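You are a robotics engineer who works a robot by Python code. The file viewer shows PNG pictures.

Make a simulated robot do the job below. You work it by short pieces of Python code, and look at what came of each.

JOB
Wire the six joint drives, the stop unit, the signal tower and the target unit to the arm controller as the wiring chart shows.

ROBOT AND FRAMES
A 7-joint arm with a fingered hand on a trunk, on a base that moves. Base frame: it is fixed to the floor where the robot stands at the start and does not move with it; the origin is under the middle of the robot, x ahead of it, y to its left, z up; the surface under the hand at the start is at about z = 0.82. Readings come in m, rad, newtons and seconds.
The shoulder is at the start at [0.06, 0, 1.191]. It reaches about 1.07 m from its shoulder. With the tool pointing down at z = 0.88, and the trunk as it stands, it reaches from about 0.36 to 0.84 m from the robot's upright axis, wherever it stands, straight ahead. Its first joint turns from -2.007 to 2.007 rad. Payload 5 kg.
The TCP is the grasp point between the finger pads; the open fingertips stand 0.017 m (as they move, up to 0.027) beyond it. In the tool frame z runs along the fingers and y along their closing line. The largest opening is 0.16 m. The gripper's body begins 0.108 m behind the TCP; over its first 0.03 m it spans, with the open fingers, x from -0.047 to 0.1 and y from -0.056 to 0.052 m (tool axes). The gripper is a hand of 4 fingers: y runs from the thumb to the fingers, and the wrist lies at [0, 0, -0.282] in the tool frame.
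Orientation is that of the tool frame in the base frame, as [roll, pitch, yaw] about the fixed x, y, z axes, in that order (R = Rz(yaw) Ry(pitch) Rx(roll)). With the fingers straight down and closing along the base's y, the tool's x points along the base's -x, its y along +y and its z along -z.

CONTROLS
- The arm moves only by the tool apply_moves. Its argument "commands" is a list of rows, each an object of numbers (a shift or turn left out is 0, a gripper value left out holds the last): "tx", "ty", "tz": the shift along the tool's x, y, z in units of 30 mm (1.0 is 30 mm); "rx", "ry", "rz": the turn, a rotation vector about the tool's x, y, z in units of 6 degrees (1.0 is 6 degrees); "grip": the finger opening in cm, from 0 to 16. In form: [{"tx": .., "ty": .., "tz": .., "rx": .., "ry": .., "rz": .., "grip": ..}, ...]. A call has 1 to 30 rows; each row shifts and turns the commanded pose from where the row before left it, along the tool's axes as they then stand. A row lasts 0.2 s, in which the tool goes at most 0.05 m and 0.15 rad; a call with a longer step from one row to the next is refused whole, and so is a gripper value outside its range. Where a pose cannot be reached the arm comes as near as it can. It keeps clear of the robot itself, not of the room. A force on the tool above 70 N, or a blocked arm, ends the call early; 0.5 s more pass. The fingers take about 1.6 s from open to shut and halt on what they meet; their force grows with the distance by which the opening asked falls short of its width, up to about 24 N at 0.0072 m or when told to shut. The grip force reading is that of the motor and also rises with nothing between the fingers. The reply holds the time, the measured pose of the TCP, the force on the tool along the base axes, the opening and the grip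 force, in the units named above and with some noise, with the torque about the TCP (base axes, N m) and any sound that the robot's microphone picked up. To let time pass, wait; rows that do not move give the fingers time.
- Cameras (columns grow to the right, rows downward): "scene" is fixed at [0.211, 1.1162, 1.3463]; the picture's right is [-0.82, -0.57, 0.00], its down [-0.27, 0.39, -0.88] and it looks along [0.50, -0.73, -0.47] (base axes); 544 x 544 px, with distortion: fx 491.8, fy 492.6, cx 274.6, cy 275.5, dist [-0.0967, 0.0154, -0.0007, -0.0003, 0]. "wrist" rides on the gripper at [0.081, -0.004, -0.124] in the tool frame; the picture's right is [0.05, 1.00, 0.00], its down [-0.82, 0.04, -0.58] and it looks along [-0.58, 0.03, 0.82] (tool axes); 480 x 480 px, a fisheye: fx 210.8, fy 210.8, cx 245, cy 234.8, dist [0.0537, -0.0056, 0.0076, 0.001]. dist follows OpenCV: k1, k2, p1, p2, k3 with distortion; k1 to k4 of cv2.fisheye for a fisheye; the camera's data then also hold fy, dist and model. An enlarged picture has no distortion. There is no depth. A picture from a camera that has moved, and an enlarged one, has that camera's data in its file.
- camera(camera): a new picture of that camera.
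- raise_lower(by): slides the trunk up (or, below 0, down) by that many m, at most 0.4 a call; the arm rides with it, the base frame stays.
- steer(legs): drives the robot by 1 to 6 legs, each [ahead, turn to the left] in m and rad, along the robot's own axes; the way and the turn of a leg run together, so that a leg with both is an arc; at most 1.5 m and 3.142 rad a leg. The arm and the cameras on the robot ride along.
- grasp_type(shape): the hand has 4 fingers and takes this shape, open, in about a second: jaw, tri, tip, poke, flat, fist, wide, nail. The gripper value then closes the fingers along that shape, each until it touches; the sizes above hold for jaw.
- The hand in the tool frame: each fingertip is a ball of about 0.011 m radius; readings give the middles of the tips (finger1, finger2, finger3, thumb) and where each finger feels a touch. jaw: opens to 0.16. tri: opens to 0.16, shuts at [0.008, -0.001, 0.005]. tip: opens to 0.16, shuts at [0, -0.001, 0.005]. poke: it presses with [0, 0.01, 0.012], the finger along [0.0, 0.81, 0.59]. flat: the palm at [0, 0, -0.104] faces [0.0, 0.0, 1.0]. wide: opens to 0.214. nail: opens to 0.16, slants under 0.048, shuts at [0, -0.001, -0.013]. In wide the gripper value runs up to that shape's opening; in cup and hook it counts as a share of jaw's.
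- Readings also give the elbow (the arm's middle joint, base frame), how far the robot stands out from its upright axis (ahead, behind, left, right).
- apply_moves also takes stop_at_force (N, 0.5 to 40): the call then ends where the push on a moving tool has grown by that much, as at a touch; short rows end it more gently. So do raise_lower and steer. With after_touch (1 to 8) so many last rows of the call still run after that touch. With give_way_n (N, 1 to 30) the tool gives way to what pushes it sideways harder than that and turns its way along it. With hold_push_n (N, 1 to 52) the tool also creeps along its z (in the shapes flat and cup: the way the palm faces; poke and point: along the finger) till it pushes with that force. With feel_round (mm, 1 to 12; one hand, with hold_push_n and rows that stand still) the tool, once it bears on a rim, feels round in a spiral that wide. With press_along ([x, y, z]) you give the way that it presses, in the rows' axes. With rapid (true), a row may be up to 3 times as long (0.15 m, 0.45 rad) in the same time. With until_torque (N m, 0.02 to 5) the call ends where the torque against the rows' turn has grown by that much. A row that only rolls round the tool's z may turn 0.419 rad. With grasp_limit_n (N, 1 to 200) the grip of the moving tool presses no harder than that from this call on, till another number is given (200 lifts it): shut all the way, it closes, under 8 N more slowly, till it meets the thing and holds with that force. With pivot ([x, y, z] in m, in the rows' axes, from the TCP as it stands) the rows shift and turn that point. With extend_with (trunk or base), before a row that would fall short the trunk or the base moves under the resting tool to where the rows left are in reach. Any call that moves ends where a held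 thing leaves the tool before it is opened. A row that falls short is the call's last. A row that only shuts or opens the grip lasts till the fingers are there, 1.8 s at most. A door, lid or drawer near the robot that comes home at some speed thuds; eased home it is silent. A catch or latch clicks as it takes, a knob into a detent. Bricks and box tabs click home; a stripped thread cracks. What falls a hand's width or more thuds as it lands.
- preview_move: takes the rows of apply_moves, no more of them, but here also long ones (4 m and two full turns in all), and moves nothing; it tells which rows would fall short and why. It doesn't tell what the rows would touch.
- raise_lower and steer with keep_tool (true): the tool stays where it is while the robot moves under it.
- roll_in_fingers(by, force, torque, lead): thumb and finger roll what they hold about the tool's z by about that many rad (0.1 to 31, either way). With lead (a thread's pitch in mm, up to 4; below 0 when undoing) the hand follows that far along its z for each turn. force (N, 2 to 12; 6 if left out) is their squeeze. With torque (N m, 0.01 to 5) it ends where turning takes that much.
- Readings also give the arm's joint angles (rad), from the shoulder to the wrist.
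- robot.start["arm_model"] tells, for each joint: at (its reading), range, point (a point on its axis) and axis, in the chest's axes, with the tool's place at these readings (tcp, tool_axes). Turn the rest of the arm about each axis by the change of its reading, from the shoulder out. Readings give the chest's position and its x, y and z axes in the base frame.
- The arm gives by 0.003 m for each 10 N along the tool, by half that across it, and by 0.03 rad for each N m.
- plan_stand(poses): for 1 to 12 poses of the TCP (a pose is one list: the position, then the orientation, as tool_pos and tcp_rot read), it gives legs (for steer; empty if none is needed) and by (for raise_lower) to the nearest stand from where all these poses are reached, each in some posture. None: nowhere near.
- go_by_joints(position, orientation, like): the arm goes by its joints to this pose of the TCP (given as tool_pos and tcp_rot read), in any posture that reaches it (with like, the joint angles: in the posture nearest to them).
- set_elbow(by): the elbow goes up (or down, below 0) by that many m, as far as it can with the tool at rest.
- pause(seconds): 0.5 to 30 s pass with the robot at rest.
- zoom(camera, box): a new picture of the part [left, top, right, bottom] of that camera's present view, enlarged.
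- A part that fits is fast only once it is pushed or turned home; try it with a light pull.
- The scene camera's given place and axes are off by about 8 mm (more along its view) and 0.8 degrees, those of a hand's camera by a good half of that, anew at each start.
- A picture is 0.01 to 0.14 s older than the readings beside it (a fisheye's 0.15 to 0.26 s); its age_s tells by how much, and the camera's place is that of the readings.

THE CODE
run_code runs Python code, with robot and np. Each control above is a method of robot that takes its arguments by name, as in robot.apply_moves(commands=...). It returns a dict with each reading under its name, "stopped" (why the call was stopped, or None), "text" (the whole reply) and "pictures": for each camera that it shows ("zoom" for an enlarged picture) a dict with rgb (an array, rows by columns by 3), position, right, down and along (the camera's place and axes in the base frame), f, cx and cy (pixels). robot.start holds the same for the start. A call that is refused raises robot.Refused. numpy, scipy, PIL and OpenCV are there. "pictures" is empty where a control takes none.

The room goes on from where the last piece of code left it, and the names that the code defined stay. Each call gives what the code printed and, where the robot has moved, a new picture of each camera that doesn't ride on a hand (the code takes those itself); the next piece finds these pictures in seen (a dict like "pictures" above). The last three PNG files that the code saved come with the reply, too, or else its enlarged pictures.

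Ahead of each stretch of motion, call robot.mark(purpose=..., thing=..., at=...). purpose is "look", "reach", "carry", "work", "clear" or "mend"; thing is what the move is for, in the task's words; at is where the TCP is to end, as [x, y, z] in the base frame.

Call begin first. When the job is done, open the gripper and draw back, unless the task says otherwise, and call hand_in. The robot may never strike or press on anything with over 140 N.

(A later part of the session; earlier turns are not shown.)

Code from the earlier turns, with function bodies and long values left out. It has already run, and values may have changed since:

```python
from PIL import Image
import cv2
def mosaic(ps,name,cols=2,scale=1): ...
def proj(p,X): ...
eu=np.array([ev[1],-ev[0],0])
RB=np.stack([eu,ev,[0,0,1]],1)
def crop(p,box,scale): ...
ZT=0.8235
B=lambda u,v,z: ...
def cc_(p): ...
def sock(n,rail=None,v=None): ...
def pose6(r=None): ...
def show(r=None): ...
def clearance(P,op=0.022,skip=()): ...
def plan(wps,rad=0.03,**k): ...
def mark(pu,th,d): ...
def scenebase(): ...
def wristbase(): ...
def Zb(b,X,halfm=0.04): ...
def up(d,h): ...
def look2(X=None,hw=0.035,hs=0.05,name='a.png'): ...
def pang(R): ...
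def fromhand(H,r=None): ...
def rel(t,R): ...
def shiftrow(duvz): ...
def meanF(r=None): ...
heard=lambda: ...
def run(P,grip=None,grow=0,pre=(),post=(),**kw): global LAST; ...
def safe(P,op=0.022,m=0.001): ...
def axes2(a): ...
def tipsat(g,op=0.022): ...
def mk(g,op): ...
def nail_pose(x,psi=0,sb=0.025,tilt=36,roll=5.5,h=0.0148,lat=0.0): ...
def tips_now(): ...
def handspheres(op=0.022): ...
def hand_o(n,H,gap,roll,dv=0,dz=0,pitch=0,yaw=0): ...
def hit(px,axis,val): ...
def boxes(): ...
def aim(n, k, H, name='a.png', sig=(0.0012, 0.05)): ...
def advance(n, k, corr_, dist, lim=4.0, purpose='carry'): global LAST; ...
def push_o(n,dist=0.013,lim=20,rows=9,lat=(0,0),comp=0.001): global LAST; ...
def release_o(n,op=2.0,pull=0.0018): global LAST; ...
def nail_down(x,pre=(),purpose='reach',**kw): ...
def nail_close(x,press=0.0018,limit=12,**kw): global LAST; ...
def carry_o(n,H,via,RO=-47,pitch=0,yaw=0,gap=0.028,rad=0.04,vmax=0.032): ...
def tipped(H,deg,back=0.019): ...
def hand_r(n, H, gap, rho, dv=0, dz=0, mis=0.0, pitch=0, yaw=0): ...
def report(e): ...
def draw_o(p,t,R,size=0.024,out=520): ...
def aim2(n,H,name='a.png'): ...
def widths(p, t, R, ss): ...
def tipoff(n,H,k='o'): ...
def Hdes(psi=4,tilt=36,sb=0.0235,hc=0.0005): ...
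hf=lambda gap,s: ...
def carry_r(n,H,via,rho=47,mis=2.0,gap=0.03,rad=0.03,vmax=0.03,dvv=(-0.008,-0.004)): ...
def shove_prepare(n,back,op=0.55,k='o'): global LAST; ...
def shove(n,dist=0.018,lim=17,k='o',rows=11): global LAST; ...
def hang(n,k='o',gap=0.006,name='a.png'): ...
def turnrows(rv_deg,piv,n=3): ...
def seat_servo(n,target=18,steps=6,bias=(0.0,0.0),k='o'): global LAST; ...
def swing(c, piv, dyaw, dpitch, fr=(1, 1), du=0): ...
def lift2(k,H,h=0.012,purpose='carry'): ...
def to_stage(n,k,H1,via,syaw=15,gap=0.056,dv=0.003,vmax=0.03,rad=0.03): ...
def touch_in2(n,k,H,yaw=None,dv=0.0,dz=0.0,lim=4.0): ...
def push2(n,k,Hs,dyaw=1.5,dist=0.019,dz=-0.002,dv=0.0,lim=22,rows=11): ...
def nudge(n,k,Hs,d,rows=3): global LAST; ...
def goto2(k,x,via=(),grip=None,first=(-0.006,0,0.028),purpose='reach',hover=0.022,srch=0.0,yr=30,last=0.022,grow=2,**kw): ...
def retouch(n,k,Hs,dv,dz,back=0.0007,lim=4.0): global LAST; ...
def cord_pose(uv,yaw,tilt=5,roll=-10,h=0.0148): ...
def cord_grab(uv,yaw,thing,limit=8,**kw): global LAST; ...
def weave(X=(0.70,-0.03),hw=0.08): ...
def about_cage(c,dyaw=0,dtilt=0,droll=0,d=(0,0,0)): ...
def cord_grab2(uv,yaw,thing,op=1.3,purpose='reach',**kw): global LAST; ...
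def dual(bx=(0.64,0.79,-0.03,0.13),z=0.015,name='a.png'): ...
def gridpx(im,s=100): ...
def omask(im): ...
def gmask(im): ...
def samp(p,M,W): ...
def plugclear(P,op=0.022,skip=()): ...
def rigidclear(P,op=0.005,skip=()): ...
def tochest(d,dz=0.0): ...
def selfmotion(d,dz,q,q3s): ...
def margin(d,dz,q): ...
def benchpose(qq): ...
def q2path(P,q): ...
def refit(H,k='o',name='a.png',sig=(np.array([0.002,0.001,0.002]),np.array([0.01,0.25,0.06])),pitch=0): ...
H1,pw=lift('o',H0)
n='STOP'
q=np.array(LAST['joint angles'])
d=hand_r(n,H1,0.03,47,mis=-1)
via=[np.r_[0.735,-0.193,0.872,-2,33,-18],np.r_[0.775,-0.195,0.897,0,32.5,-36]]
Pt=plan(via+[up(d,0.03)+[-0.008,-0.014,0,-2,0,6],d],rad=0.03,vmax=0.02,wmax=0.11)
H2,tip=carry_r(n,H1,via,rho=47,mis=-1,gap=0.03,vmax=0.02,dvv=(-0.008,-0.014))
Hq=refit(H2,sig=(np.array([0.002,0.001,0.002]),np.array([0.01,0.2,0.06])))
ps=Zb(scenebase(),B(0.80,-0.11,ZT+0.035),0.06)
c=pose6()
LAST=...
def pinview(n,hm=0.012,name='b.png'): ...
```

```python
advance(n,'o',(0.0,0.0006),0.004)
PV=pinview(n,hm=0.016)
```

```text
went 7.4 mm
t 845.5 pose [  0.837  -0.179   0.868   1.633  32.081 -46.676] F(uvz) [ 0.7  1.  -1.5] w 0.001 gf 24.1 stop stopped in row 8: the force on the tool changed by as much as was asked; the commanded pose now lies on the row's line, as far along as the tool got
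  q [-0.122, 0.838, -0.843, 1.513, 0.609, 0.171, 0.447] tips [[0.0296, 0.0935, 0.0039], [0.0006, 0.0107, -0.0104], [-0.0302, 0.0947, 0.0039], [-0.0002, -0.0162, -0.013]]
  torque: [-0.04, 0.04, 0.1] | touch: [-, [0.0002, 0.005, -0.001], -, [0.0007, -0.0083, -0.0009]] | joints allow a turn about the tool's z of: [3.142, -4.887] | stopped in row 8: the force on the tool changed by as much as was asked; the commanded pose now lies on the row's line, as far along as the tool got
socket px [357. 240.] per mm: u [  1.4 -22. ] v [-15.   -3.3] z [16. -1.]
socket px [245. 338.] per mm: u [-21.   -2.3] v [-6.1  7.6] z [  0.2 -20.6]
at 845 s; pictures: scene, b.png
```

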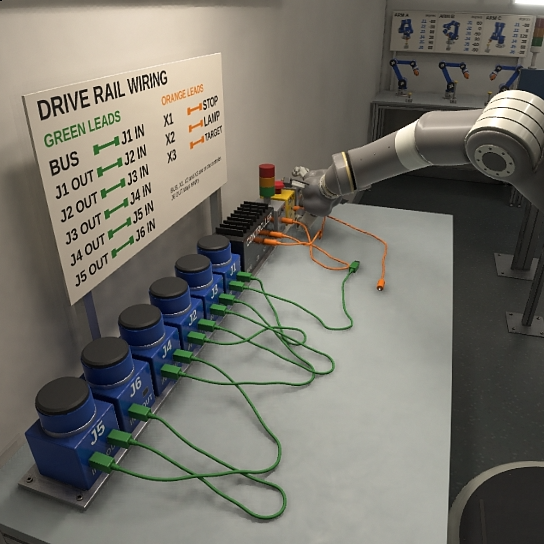

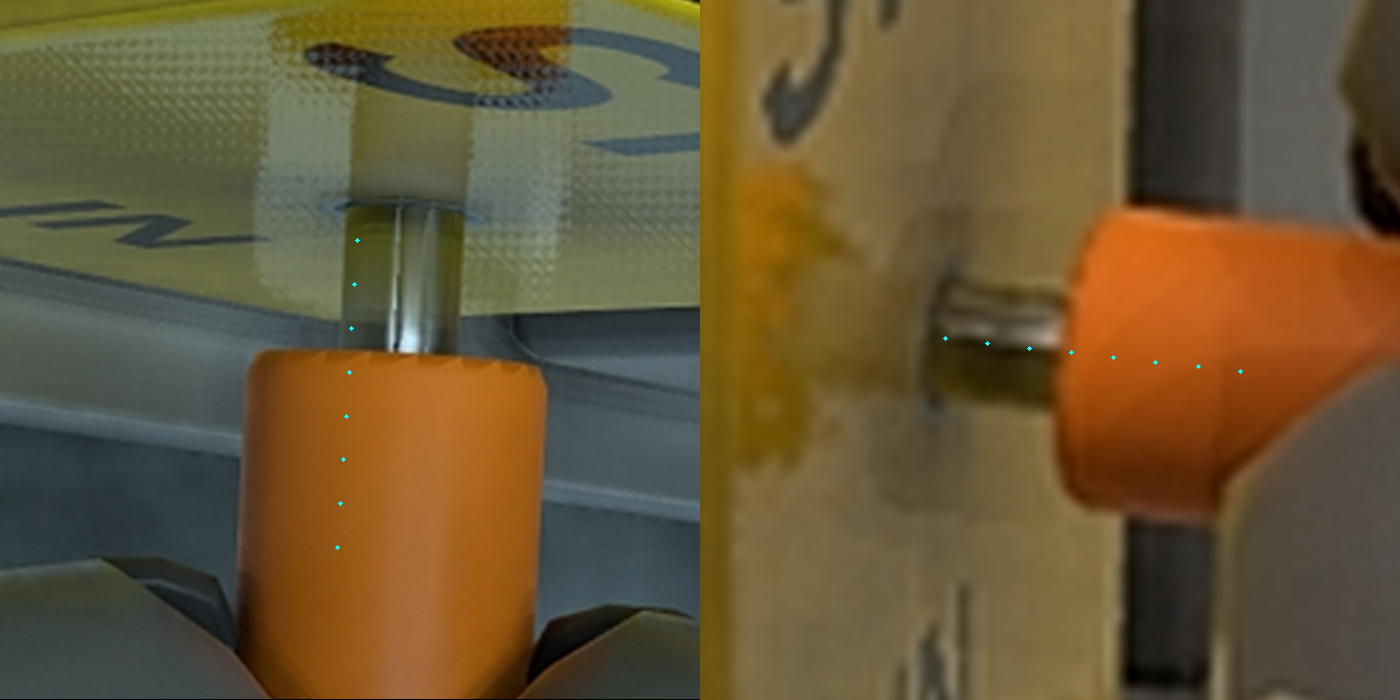

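```python
push_o(n,dist=0.012,lim=18,rows=9,lat=(0.0006,0));print(heard())
PV=pinview(n,hm=0.022,name='c.png')
```

```text
went 7.2 F [-10.8   0.4  -0.4]
t 847.7 pose [  0.844  -0.179   0.866   1.744  31.929 -46.724] F(uvz) [-10.8   0.4  -0.4] w 0.0006 gf 24.4 stop None
  q [-0.12, 0.864, -0.855, 1.478, 0.606, 0.195, 0.454] tips [[0.0296, 0.0935, 0.0039], [0.0, 0.0111, -0.0107], [-0.0302, 0.0947, 0.0039], [-0.0007, -0.0168, -0.0128]]
  torque: [0.0, 0.02, 0.3] | touch: [-, [-0.0029, 0.0041, -0.0022], -, [-0.0015, -0.0102, -0.0014]] | joints allow a turn about the tool's z of: [3.142, -4.887]
[]
socket px [355. 270.] per mm: u [  1.1 -15.9] v [-10.8  -1.8] z [11.7 -0.1]
socket px [273. 342.] per mm: u [-15.3  -1.7] v [-4.4  5.6] z [  0.2 -15. ]
at 848 s; pictures: scene, a.png, c.png
```

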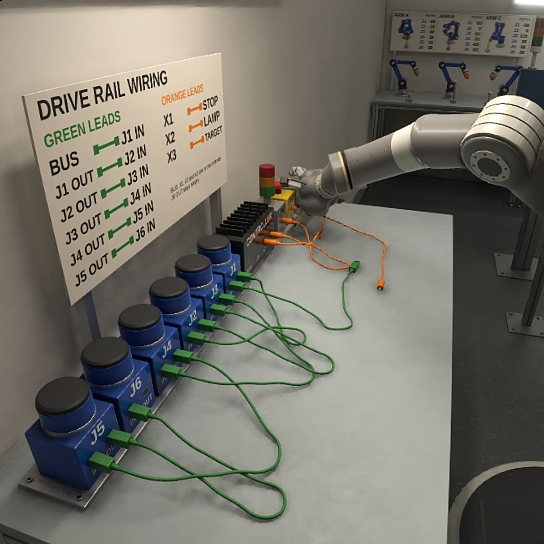

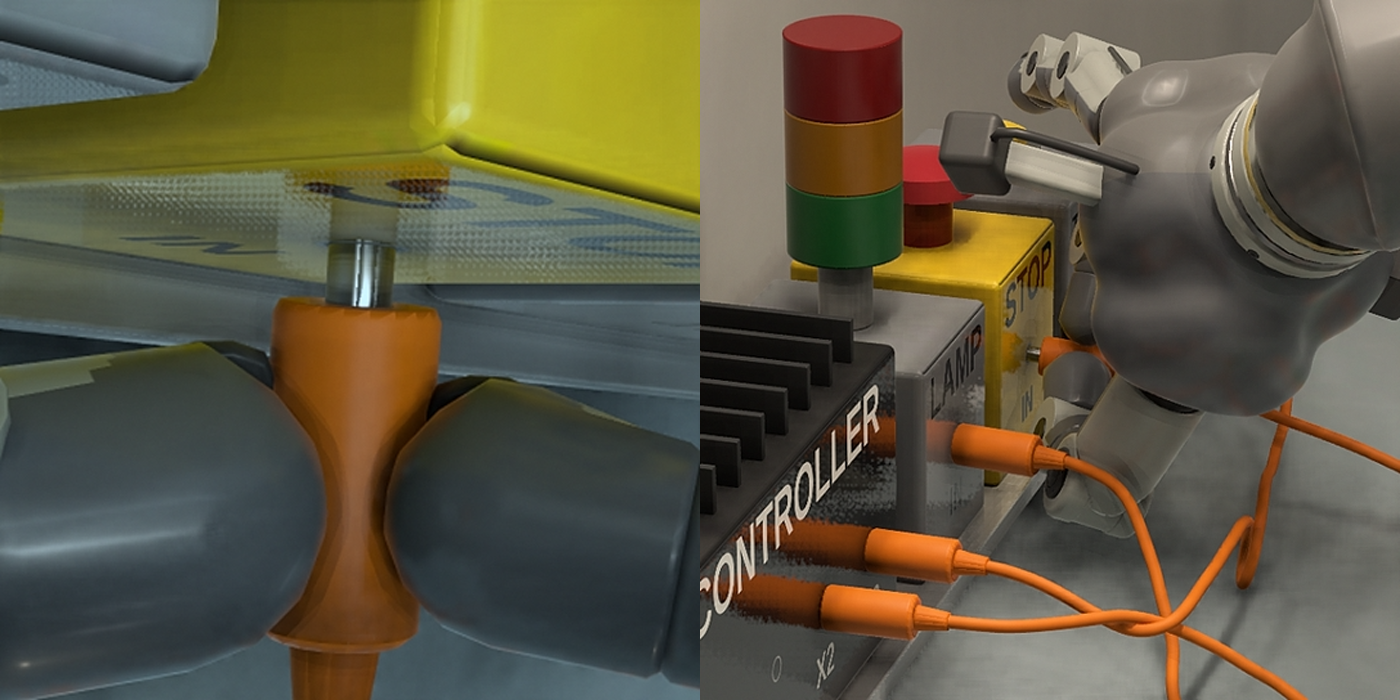

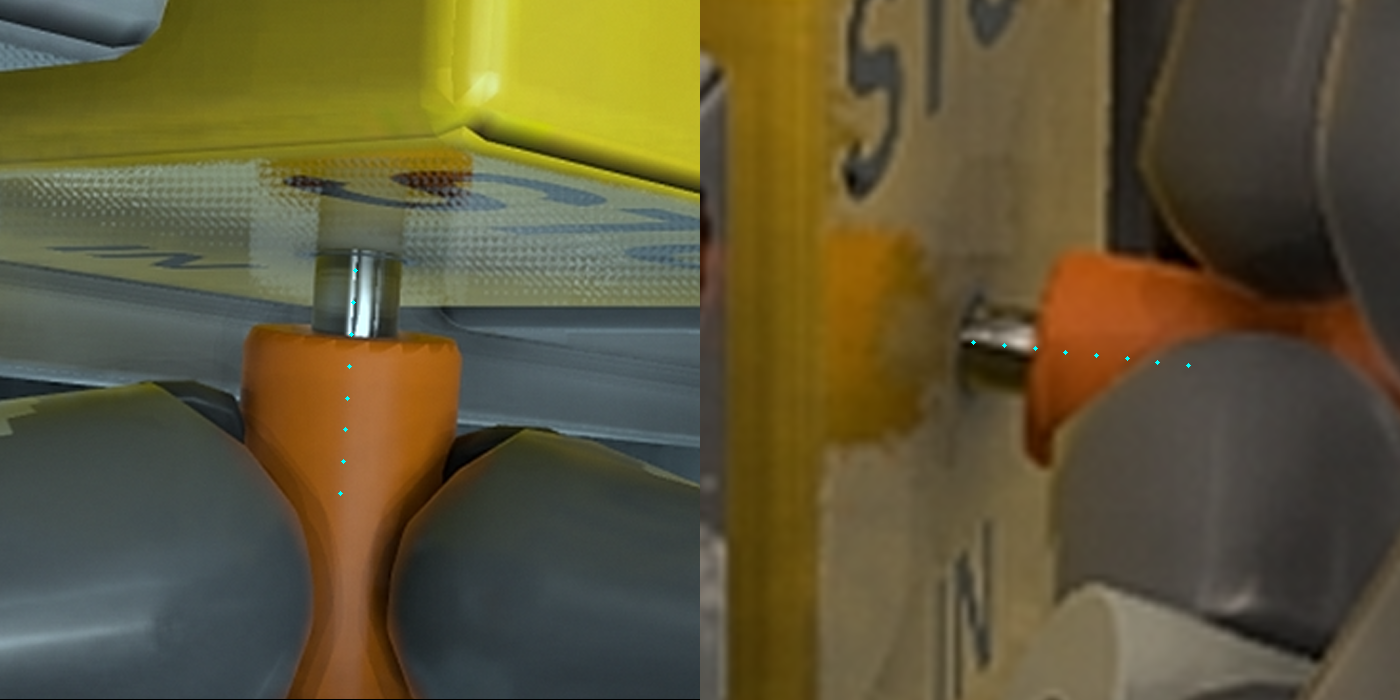

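```python
F=meanF();b=F*np.array([0.00042,0.0002,0.0002]);mark('work','orange lead plug into STOP, from behind',pose6()-[0.022,0,0,0,0,0])
LAST=robot.apply_moves(commands=[shiftrow(b),{'grip':1.5}])
LAST=robot.apply_moves(commands=[shiftrow([-0.022*w_,0,0]) for w_ in(0.2,0.3,0.3,0.2)]+[{'tx':0}],stop_at_force=5);show()
tS,RS=hang(n,gap=0.0055);rel(tS,RS)
look2(X=sock(n)-eu*0.024,hw=0.028,hs=0.018,name='b.png')
```

```text
t 850.9 pose [  0.823  -0.178   0.866   1.858  31.929 -46.724] F(uvz) [-0.7  0.5 -0.3] w 0.0162 gf 0.0 stop None
  q [-0.12, 0.799, -0.822, 1.567, 0.607, 0.131, 0.435] tips [[0.0301, 0.1247, -0.015], [-0.0003, 0.0189, -0.0116], [-0.0299, 0.1242, -0.015], [0.0011, -0.021, -0.0138]]
  torque: [0.0, -0.01, 0.0] | joints allow a turn about the tool's z of: [3.142, -5.061]
front [-3.4 -3.1 -1.8] ang [0.6 0.  0. ] [90, 67] [0.6 1.  1.1]
  finger [-38.4  -5.2  22.3] thumb [-39.1  24.   -4.9] psi -1.3
at 851 s; pictures: scene, a.png, b.png
```

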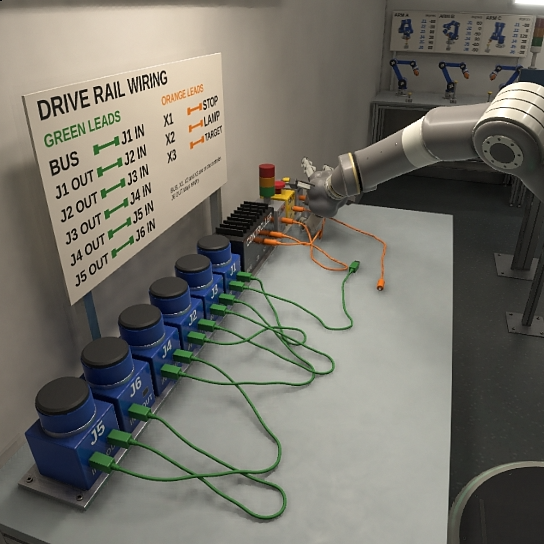

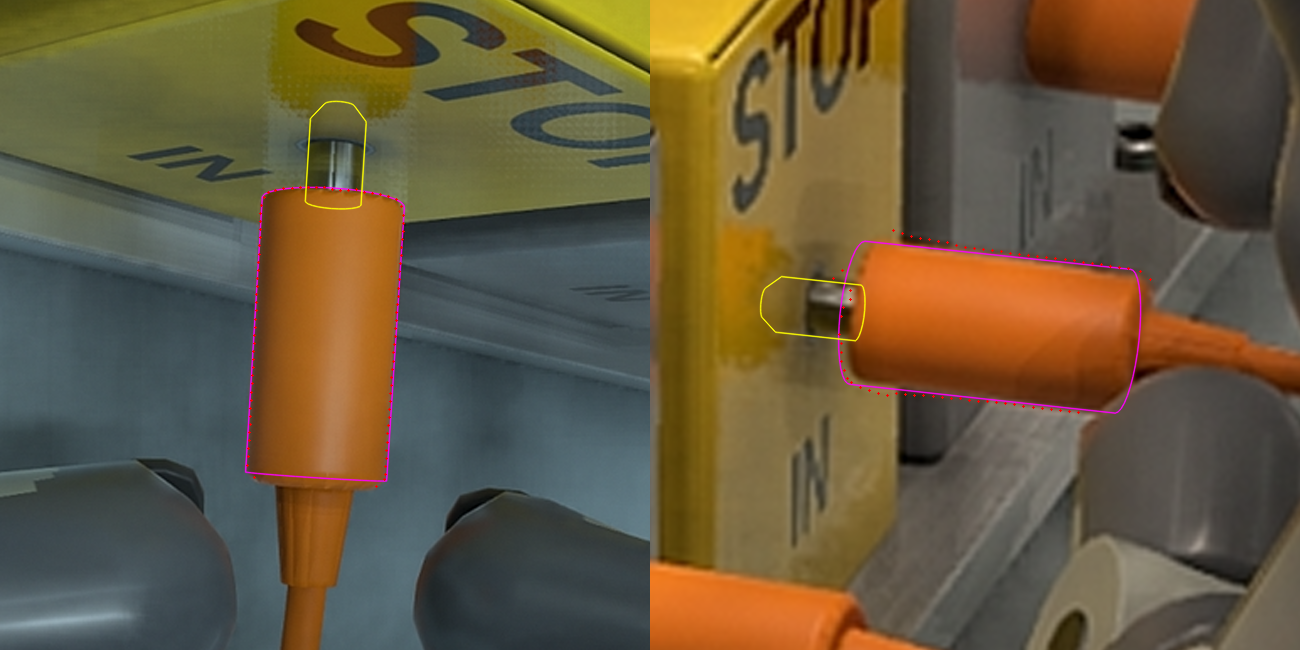

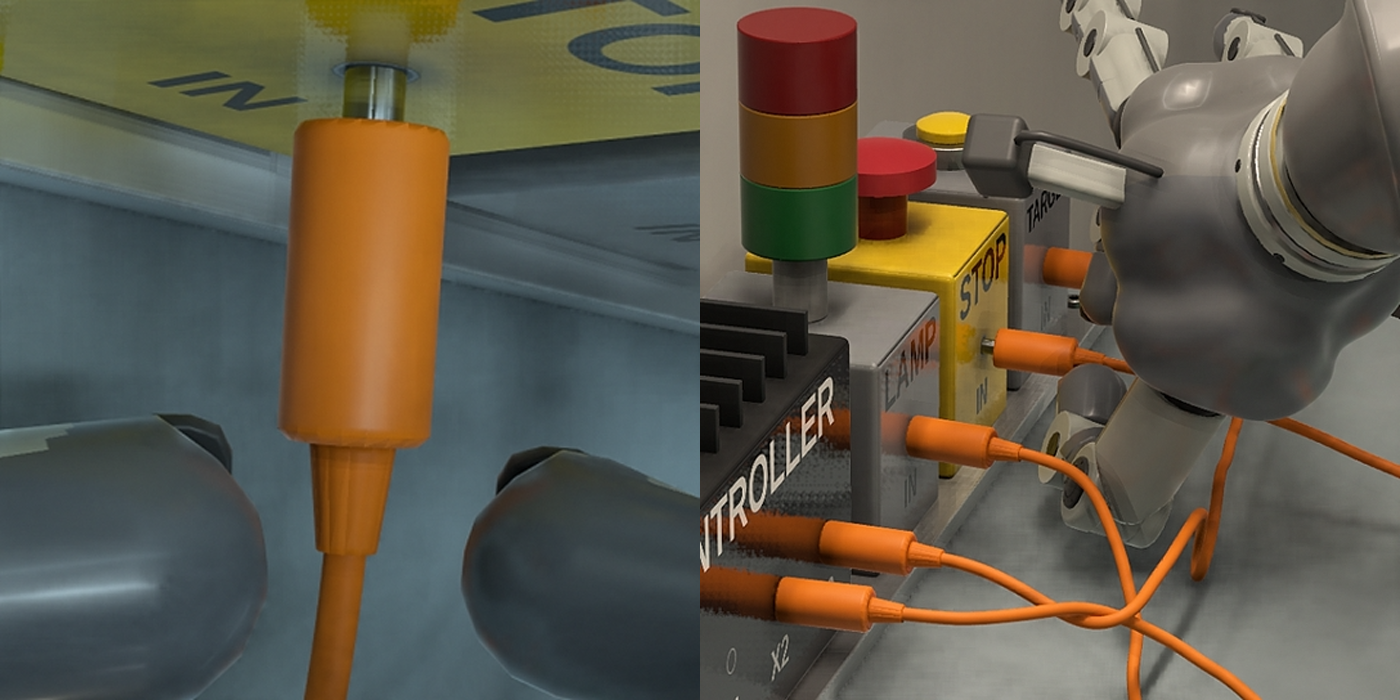

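```python
LAST=robot.apply_moves(commands=[shiftrow([-0.003,-0.0005,-0.0005]),{'grip':0}],grasp_limit_n=200);show()
look2(X=sock(n)-eu*0.02,hw=0.025,hs=0.018,name='b.png')
PV=pinview(n,hm=0.03,name='c.png')
```

```text
t 852.4 pose [  0.819  -0.178   0.866   1.744  31.929 -46.724] F(uvz) [-0.2  0.2 -0.4] w 0.0 gf 23.1 stop None
  q [-0.115, 0.792, -0.815, 1.576, 0.607, 0.122, 0.431] tips [[0.0304, 0.1199, -0.0094], [0.0001, 0.0053, -0.015], [-0.0308, 0.1213, -0.0122], [0.0009, -0.0113, -0.015]]
  torque: [0.0, -0.01, 0.0] | joints allow a turn about the tool's z of: [3.142, -5.061]
socket px [354. 291.] per mm: u [  0.8 -11.8] v [-7.8 -2.8] z [ 8.8 -1.4]
socket px [294. 344.] per mm: u [-11.2  -1.2] v [-3.2  4.1] z [  0.1 -11. ]
at 852 s; pictures: scene, b.png, c.png
```

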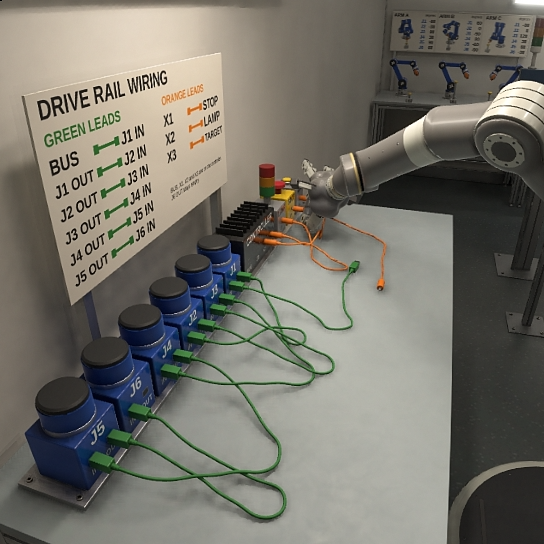

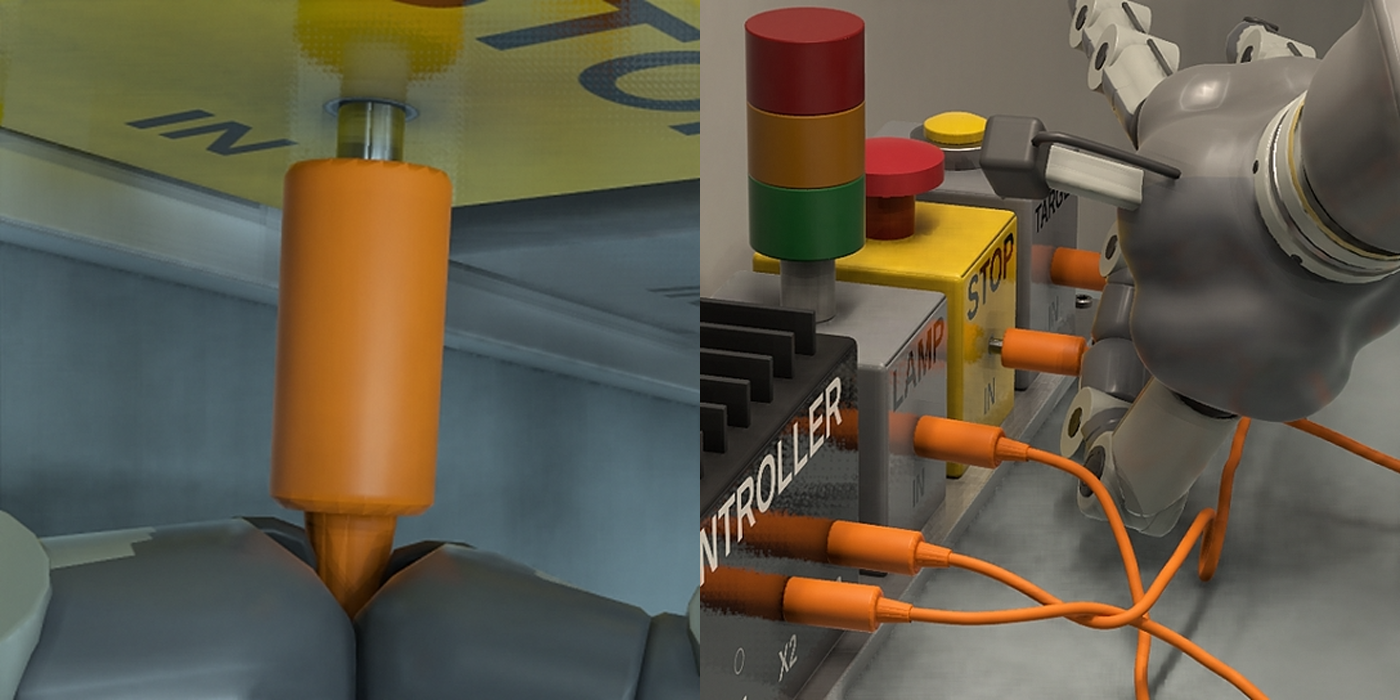

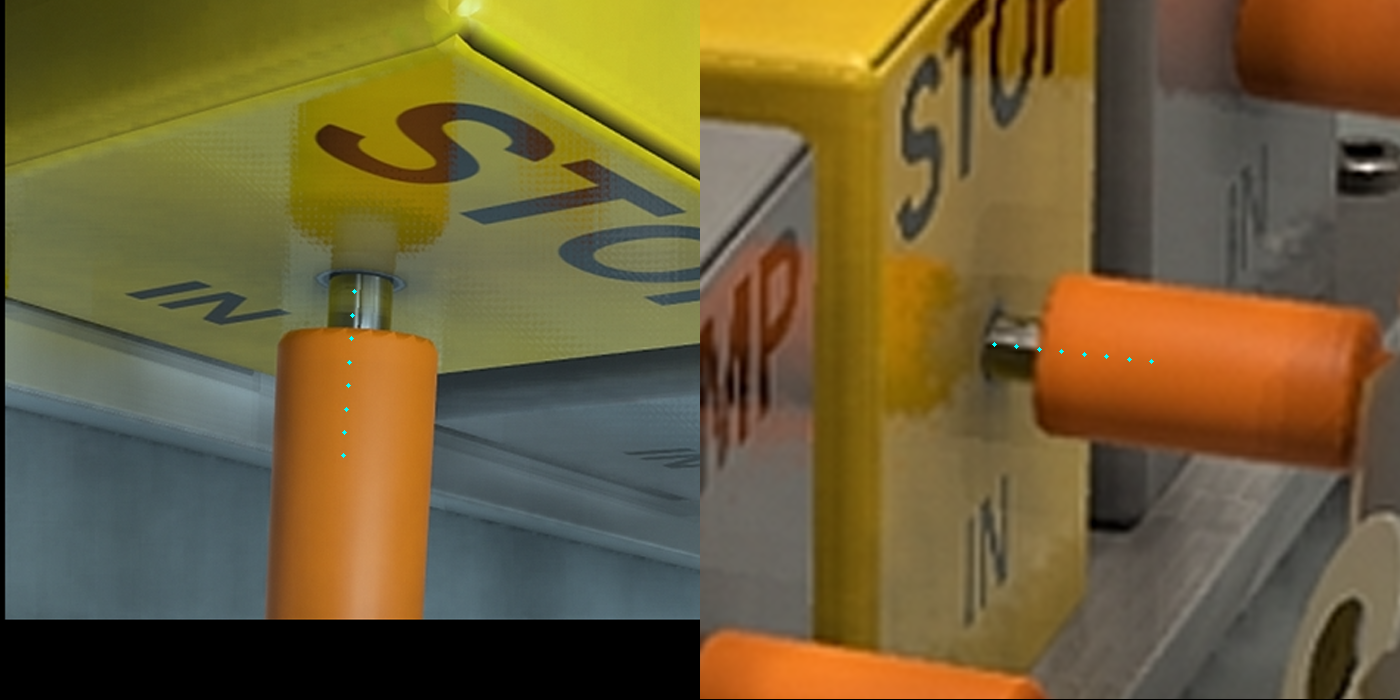

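```python
mark('work','orange lead plug into STOP',pose6()+[0.008,0,0,0,0,0])
u0=pose6()[0];LAST=robot.apply_moves(commands=[shiftrow([0.0015,0.00005,0])]*10+[{'tx':0}],stop_at_force=16);print('went %.1f'%((pose6()[0]-u0)*1e3),heard());show()
look2(X=sock(n)-eu*0.018,hw=0.025,hs=0.018,name='b.png')
PV=pinview(n,hm=0.03,name='c.png')
```

```text
went 13.2 []
t 854.7 pose [  0.832  -0.179   0.866   1.744  31.929 -46.724] F(uvz) [-3.6  2.5  3.1] w 0.0 gf 23.9 stop None
  q [-0.122, 0.833, -0.838, 1.525, 0.607, 0.161, 0.447] tips [[0.0301, 0.0939, 0.0038], [0.0001, 0.0053, -0.015], [-0.0306, 0.0949, 0.0034], [0.0, -0.0115, -0.0161]]
  torque: [0.0, 0.05, -0.03] | joints allow a turn about the tool's z of: [3.142, -5.061]
socket px [354. 291.] per mm: u [  0.8 -11.7] v [-7.8 -2. ] z [ 8.7 -0.7]
socket px [294. 344.] per mm: u [-11.2  -1.2] v [-3.2  4.1] z [  0.1 -11. ]
at 855 s; pictures: scene, b.png, c.png
```

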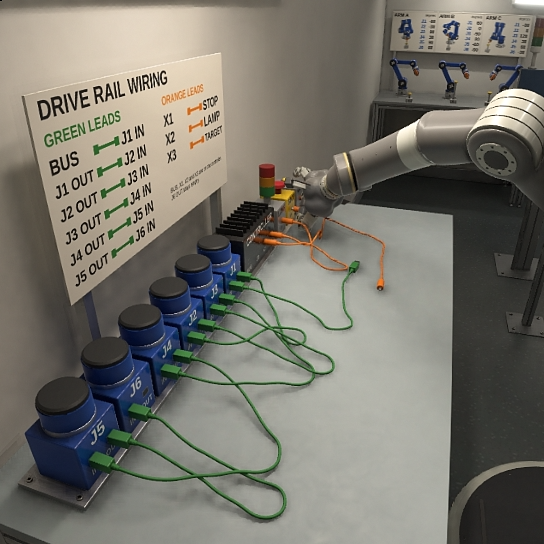

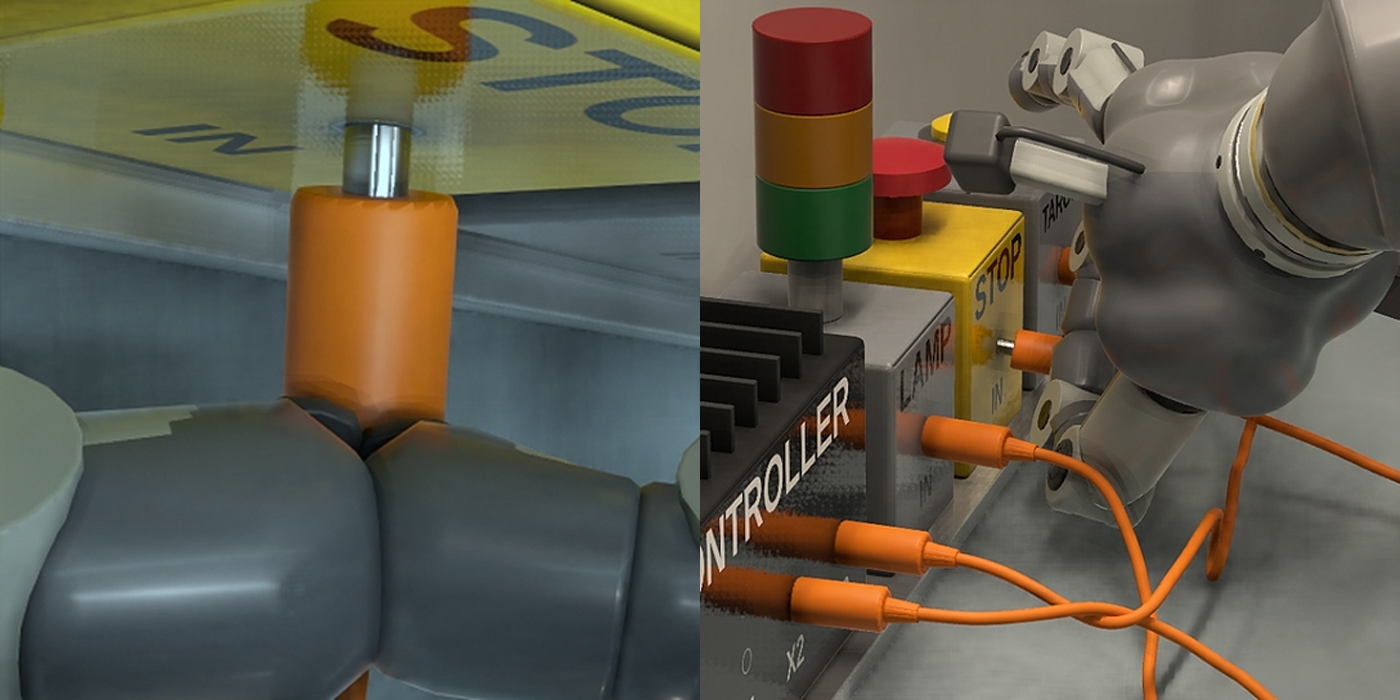

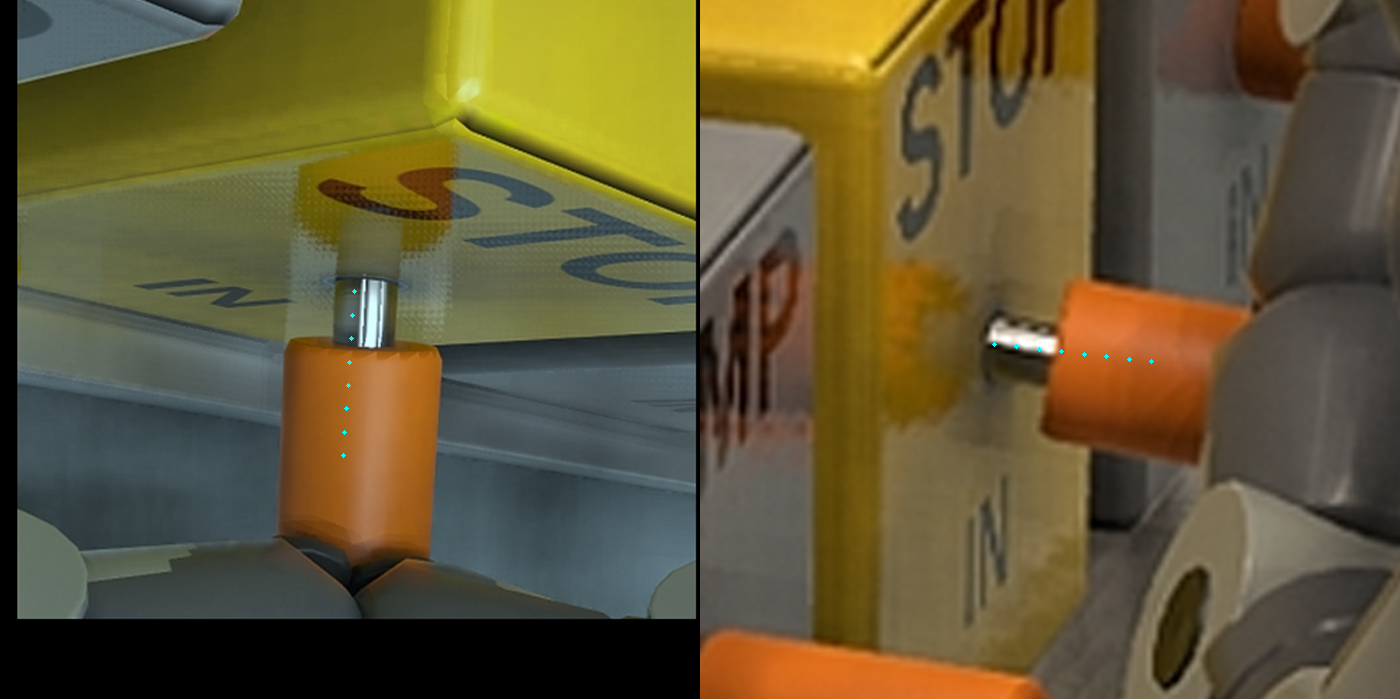

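```python
mark('mend','orange lead plug in STOP, let it straighten',pose6())
LAST=robot.apply_moves(commands=[shiftrow([-0.001,0.0025,0.0025]),{'grip':1.6},{'tx':0}]);show()
tS,RS=hang(n,gap=0.006);rel(tS,RS)
PV=pinview(n,hm=0.03,name='c.png')
```

```text
t 856.5 pose [  0.833  -0.178   0.866   1.677  32.049 -46.628] F(uvz) [0.1 0.4 0.4] w 0.0176 gf 0.0 stop None
  q [-0.127, 0.829, -0.841, 1.527, 0.606, 0.162, 0.447] tips [[0.0302, 0.1192, -0.0104], [-0.0002, 0.0192, -0.0119], [-0.0303, 0.1249, -0.0147], [0.0002, -0.0231, -0.0133]]
  mean force: [0.39, -0.72, 0.31] | torque: [-0.01, 0.01, 0.04] | joints allow a turn about the tool's z of: [3.142, -5.061]
front [-4.9 -1.9 -1.8] ang [ 1.9  4.1 -0.2] [89, 56] [0.7 1.  1.1]
  finger [-25.2  -5.2  24.5] thumb [-27.6  25.   -5.1] psi 0.3
socket px [354. 291.] per mm: u [  0.8 -11.7] v [-7.8 -2. ] z [ 8.7 -0.7]
socket px [294. 344.] per mm: u [-11.2  -1.2] v [-3.2  4.1] z [  0.1 -11. ]
at 856 s; pictures: scene, a.png, c.png
```

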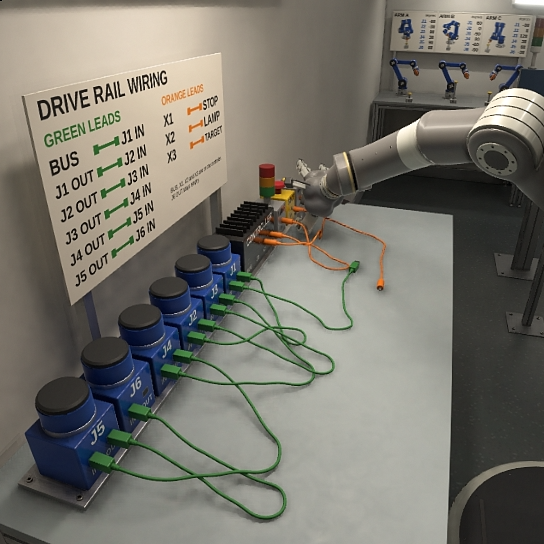

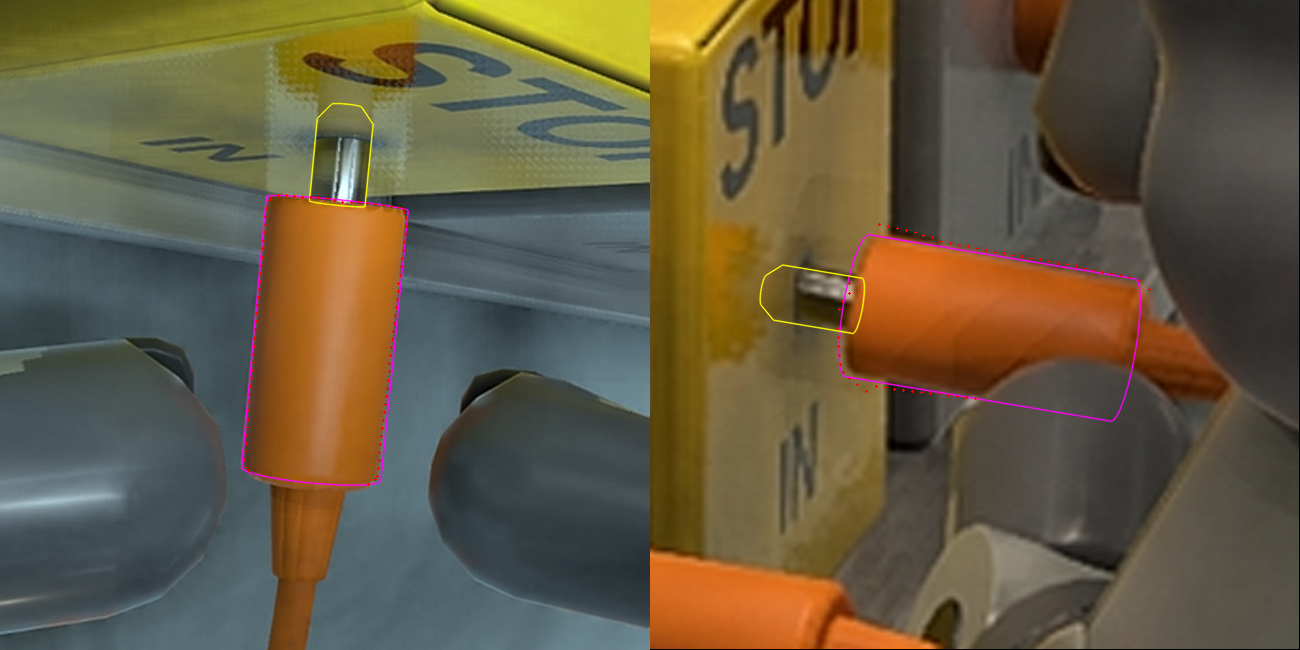

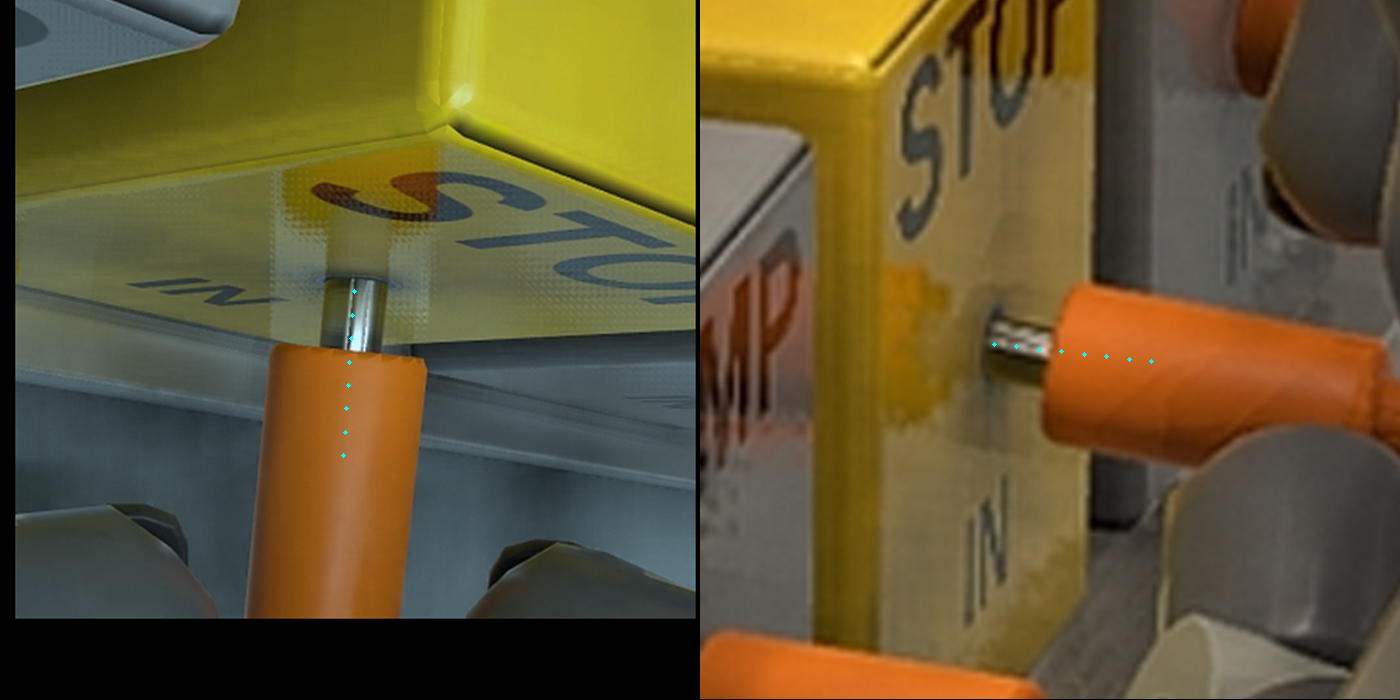

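```python
c=pose6()
hov=np.r_[0.775,-0.172,0.935,-4,36,-24]
P=safe(plan([c+[-0.024,0,0.001,0,0,0],c+[-0.032,-0.002,0.032,0,0,8],hov],vmax=0.016,wmax=0.1,rad=0.012),0.016)
mark('mend','orange lead plug in STOP, change to the fingertip pinch',hov);run(P,post=[{'tx':0}]);show()
LAST=robot.grasp_type(shape='tip');
tS,RS=hang(n,gap=0.006)
for rho in(8,12,16,20,24):
  for mis in(0,2):
    d=hand_r(n,Hdes(psi=3),0.0,rho,mis=mis);print(rho,mis,d.round(4),clearance([d],0.01),plugclear([d],0.01),rigidclear([d],0.01))
```

```text
rows 9 {'table': 0.0037}
t 859.0 pose [  0.776  -0.17    0.937  -4.135  36.004 -24.579] F(uvz) [-0.8 -0.3 -0.4] w 0.0168 gf 0.1 stop None
  q [0.028, 0.562, -0.744, 1.539, 0.557, 0.559, 0.346] tips [[0.03, 0.1175, -0.0093], [-0.0002, 0.0192, -0.0119], [-0.0303, 0.1249, -0.0147], [0.001, -0.0211, -0.0139]]
  torque: [0.02, -0.02, 0.01] | joints allow a turn about the tool's z of: [3.142, -4.363]
front [-5.  -1.9 -1.8] ang [ 3.5  4.7 -0. ] [92, 71] [0.6 1.  0.5]
8 0 [ 0.832 -0.176  0.87  -3.073 36.421 -7.989] {'units': -0.0064, 'tgtbtn': 0.0149} {'TGT': -0.0072} {'TGT': 0.0068}
8 2 [ 0.832 -0.175  0.87  -5.092 36.702 -7.969] {'units': -0.0031, 'tgtbtn': 0.0183} {'TGT': -0.0069} {'TGT': 0.0089}
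12 0 [  0.832  -0.176   0.87   -3.11   36.637 -11.983] {'units': -0.0064, 'tgtbtn': 0.0149} {'TGT': -0.0045} {'TGT': 0.0066}
12 2 [  0.832  -0.175   0.87   -5.154  37.061 -11.953] {'units': -0.0031, 'tgtbtn': 0.0183} {'TGT': -0.0063} {'TGT': 0.0087}
16 0 [  0.832  -0.175   0.87   -3.164  36.86  -15.977] {'units': -0.0031, 'tgtbtn': 0.0149} {'TGT': -0.0015} {'TGT': 0.0083}
16 2 [  0.832  -0.174   0.87   -5.244  37.432 -15.936] {'units': -0.0008, 'tgtbtn': 0.0183} {'TGT': -0.0031} {'TGT': 0.0101}
20 0 [  0.832  -0.175   0.87   -3.235  37.091 -19.971] {'units': 0.0022, 'tgtbtn': 0.0149} {'TGT': 0.0032} {'TGT': 0.0114}
20 2 [  0.832  -0.174   0.87   -5.362  37.817 -19.919] {'units': 0.0037, 'tgtbtn': 0.0183} {'TGT': 0.0018} {'TGT': 0.0129}
24 0 [  0.832  -0.175   0.87   -3.327  37.335 -23.964] {'units': 0.0077, 'tgtbtn': 0.0159} {'LAMP': 0.0192, 'TGT': 0.0086} {'TGT': 0.0155}
24 2 [  0.832  -0.174   0.87   -5.514  38.222 -23.901] {'units': 0.0087, 'tgtbtn': 0.0191} {'LAMP': 0.0174, 'TGT': 0.0074} {'TGT': 0.0167}
at 860 s; pictures: scene, a.png
```

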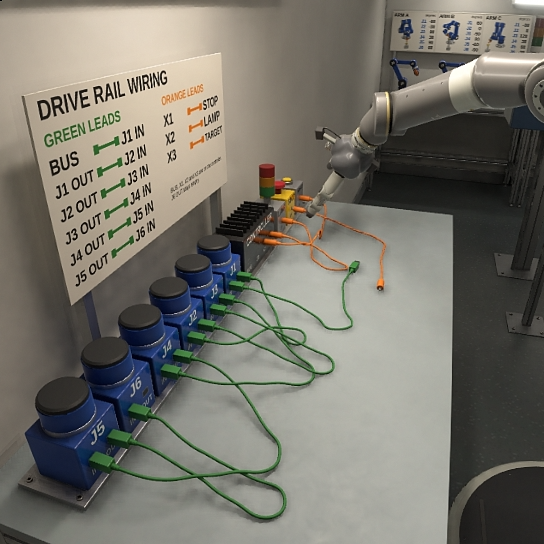

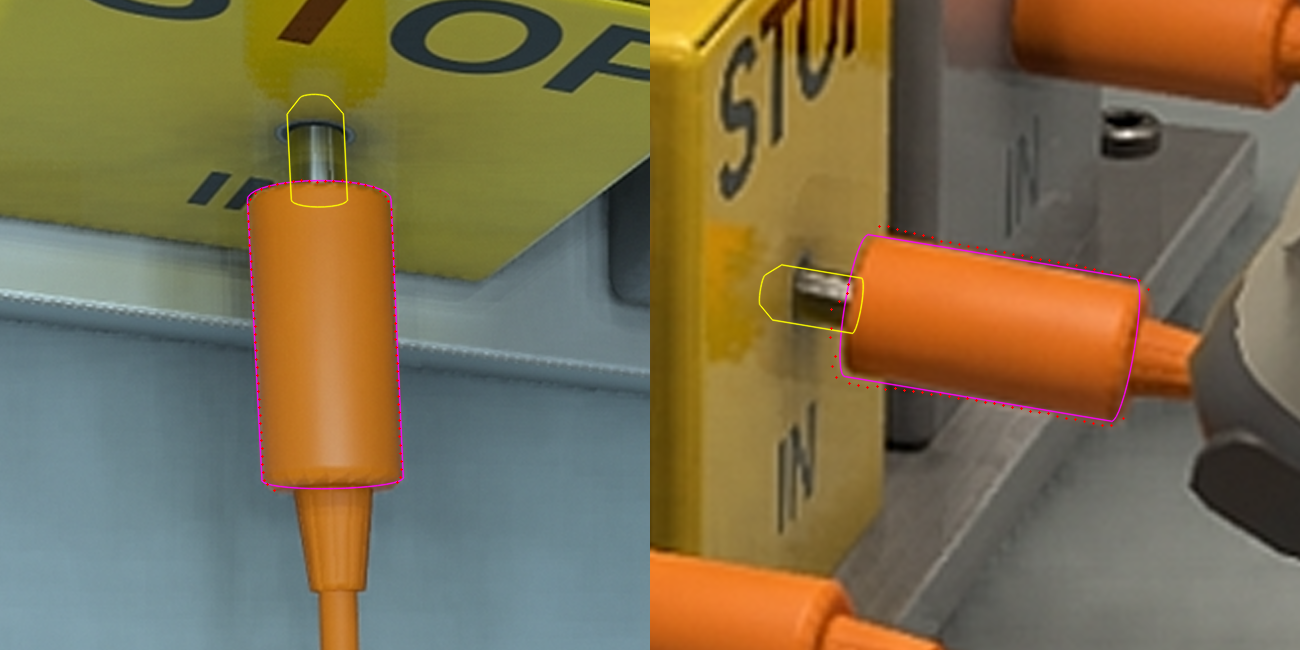

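```python
HX=Hdes(psi=3);rho=25;d=hand_r(n,HX,0.0058,rho,mis=1,dv=-0.002,dz=-0.0026)
nrm=np.r_[-0.25,np.sin(np.radians(rho)),np.cos(np.radians(rho)),0,0,0];hov=d+nrm*0.022
P=safe(plan([d+nrm*0.055,hov],vmax=0.009,wmax=0.1,rad=0.02),0.022);print(plugclear(P))
mark('mend','orange lead plug in STOP, new grip',d);run(P,grip=2.1,post=[{'tx':0}]);show()
tS,RS=hang(n,gap=0.006);rel(tS,RS)
```

```text
rows 11 {}
{'LAMP': 0.0197}
t 862.8 pose [  0.818  -0.166   0.888  -4.42   37.773 -24.73 ] F(uvz) [0.5 0.6 0.2] w 0.0212 gf 0.1 stop None
  q [0.091, 0.674, -0.637, 1.482, 0.668, 0.45, 0.339] tips [[0.0301, 0.1206, -0.0115], [-0.0004, 0.0201, 0.0058], [-0.0295, 0.124, -0.0143], [-0.0002, -0.0244, 0.0044]]
  torque: [-0.02, 0.02, -0.01] | joints allow a turn about the tool's z of: [3.142, -4.538]
front [-6.  -0.7 -0.9] ang [ 4.2  7.1 -0.1] [89, 33] [0.7 1.9 1. ]
  finger [-29.8  -7.1  31. ] thumb [-26.5  33.5  13. ] psi 8.7
at 863 s; pictures: scene, a.png
```

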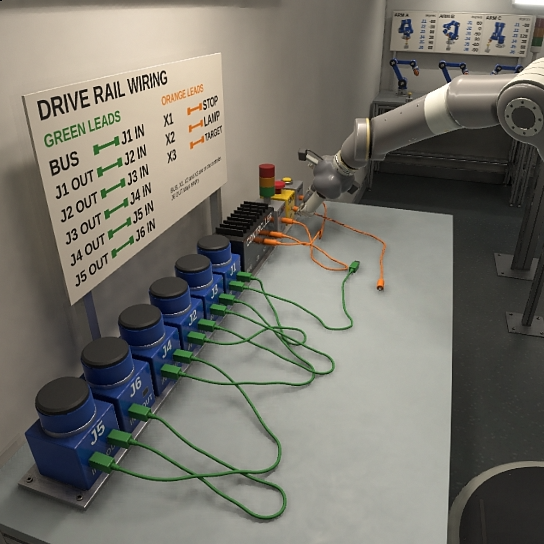

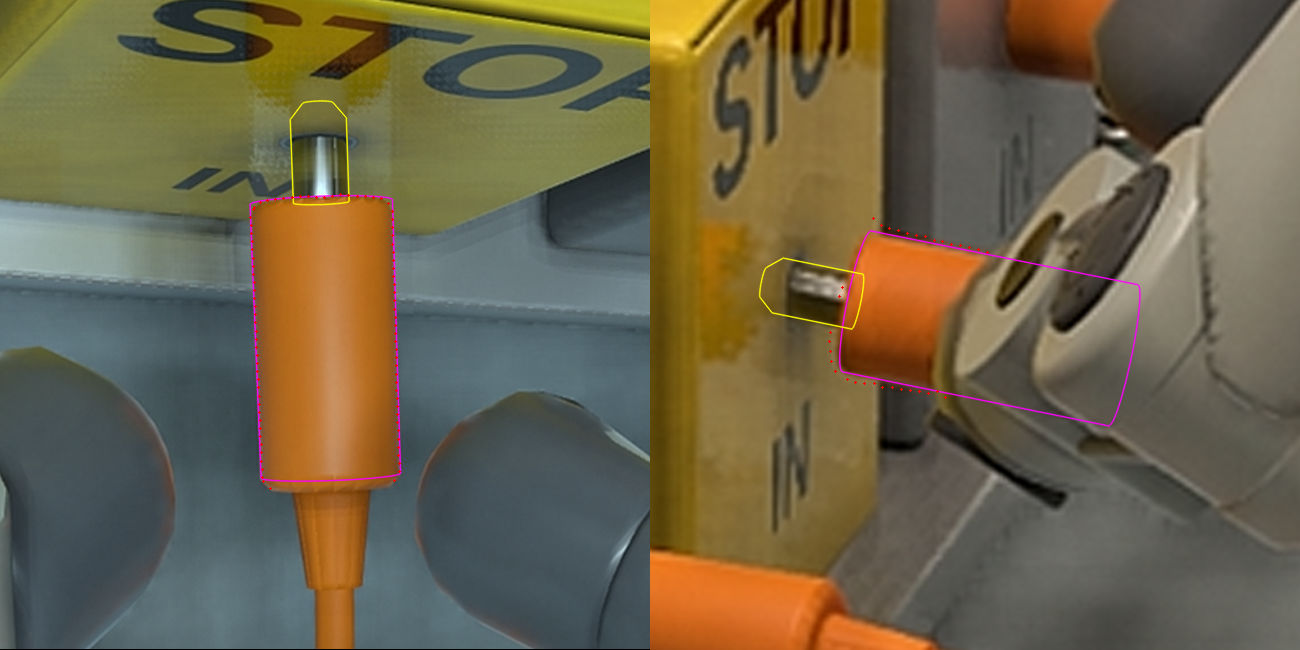

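```python
c=pose6();dl=RB.T@(RS@np.array([0.0051,-0.0123,-0.0218]));e=c+np.r_[dl,0,0,0];print(dl,e-d)
P=plan([e+nrm*0.008,e],vmax=0.006,ease=1,rad=0.005);print(clearance(P),plugclear(P))
run(P,post=[{'tx':0}],stop_at_force=3);show()
tS,RS=hang(n,gap=0.006);rel(tS,RS)
PV=pinview(n,hm=0.035,name='c.png')
```

```text
[ 0.009 -0.012 -0.021] [ 0.001 -0.001 -0.     0.035 -0.09   0.204]
{'plate': 0.0182, 'units': 0.0155} {'LAMP': 0.0151}
t 864.5 pose [  0.829  -0.178   0.866  -4.37   37.653 -24.765] F(uvz) [0.2 0.8 0.5] w 0.0225 gf 0.1 stop None
  q [0.141, 0.721, -0.595, 1.443, 0.7, 0.431, 0.316] tips [[0.0293, 0.1243, -0.0146], [0.0009, 0.0207, 0.0063], [-0.0297, 0.1224, -0.013], [-0.0002, -0.0244, 0.0044]]
  torque: [0.01, 0.04, 0.0] | joints allow a turn about the tool's z of: [3.142, -4.538]
front [-4.3 -0.6 -1.2] ang [2.3 3.1 0. ] [89, 59] [0.6 0.9 0.5]
  finger [-22.4 -21.7   7.4] thumb [-20.6  19.5 -10.9] psi 6.7
socket px [349. 300.] per mm: u [ -0.2 -10. ] v [-9.1 -0.8] z [ 4.3 -2.2]
socket px [302. 345.] per mm: u [-9.6 -1.1] v [-2.8  3.5] z [ 0.1 -9.4]
at 864 s; pictures: scene, a.png, c.png
```

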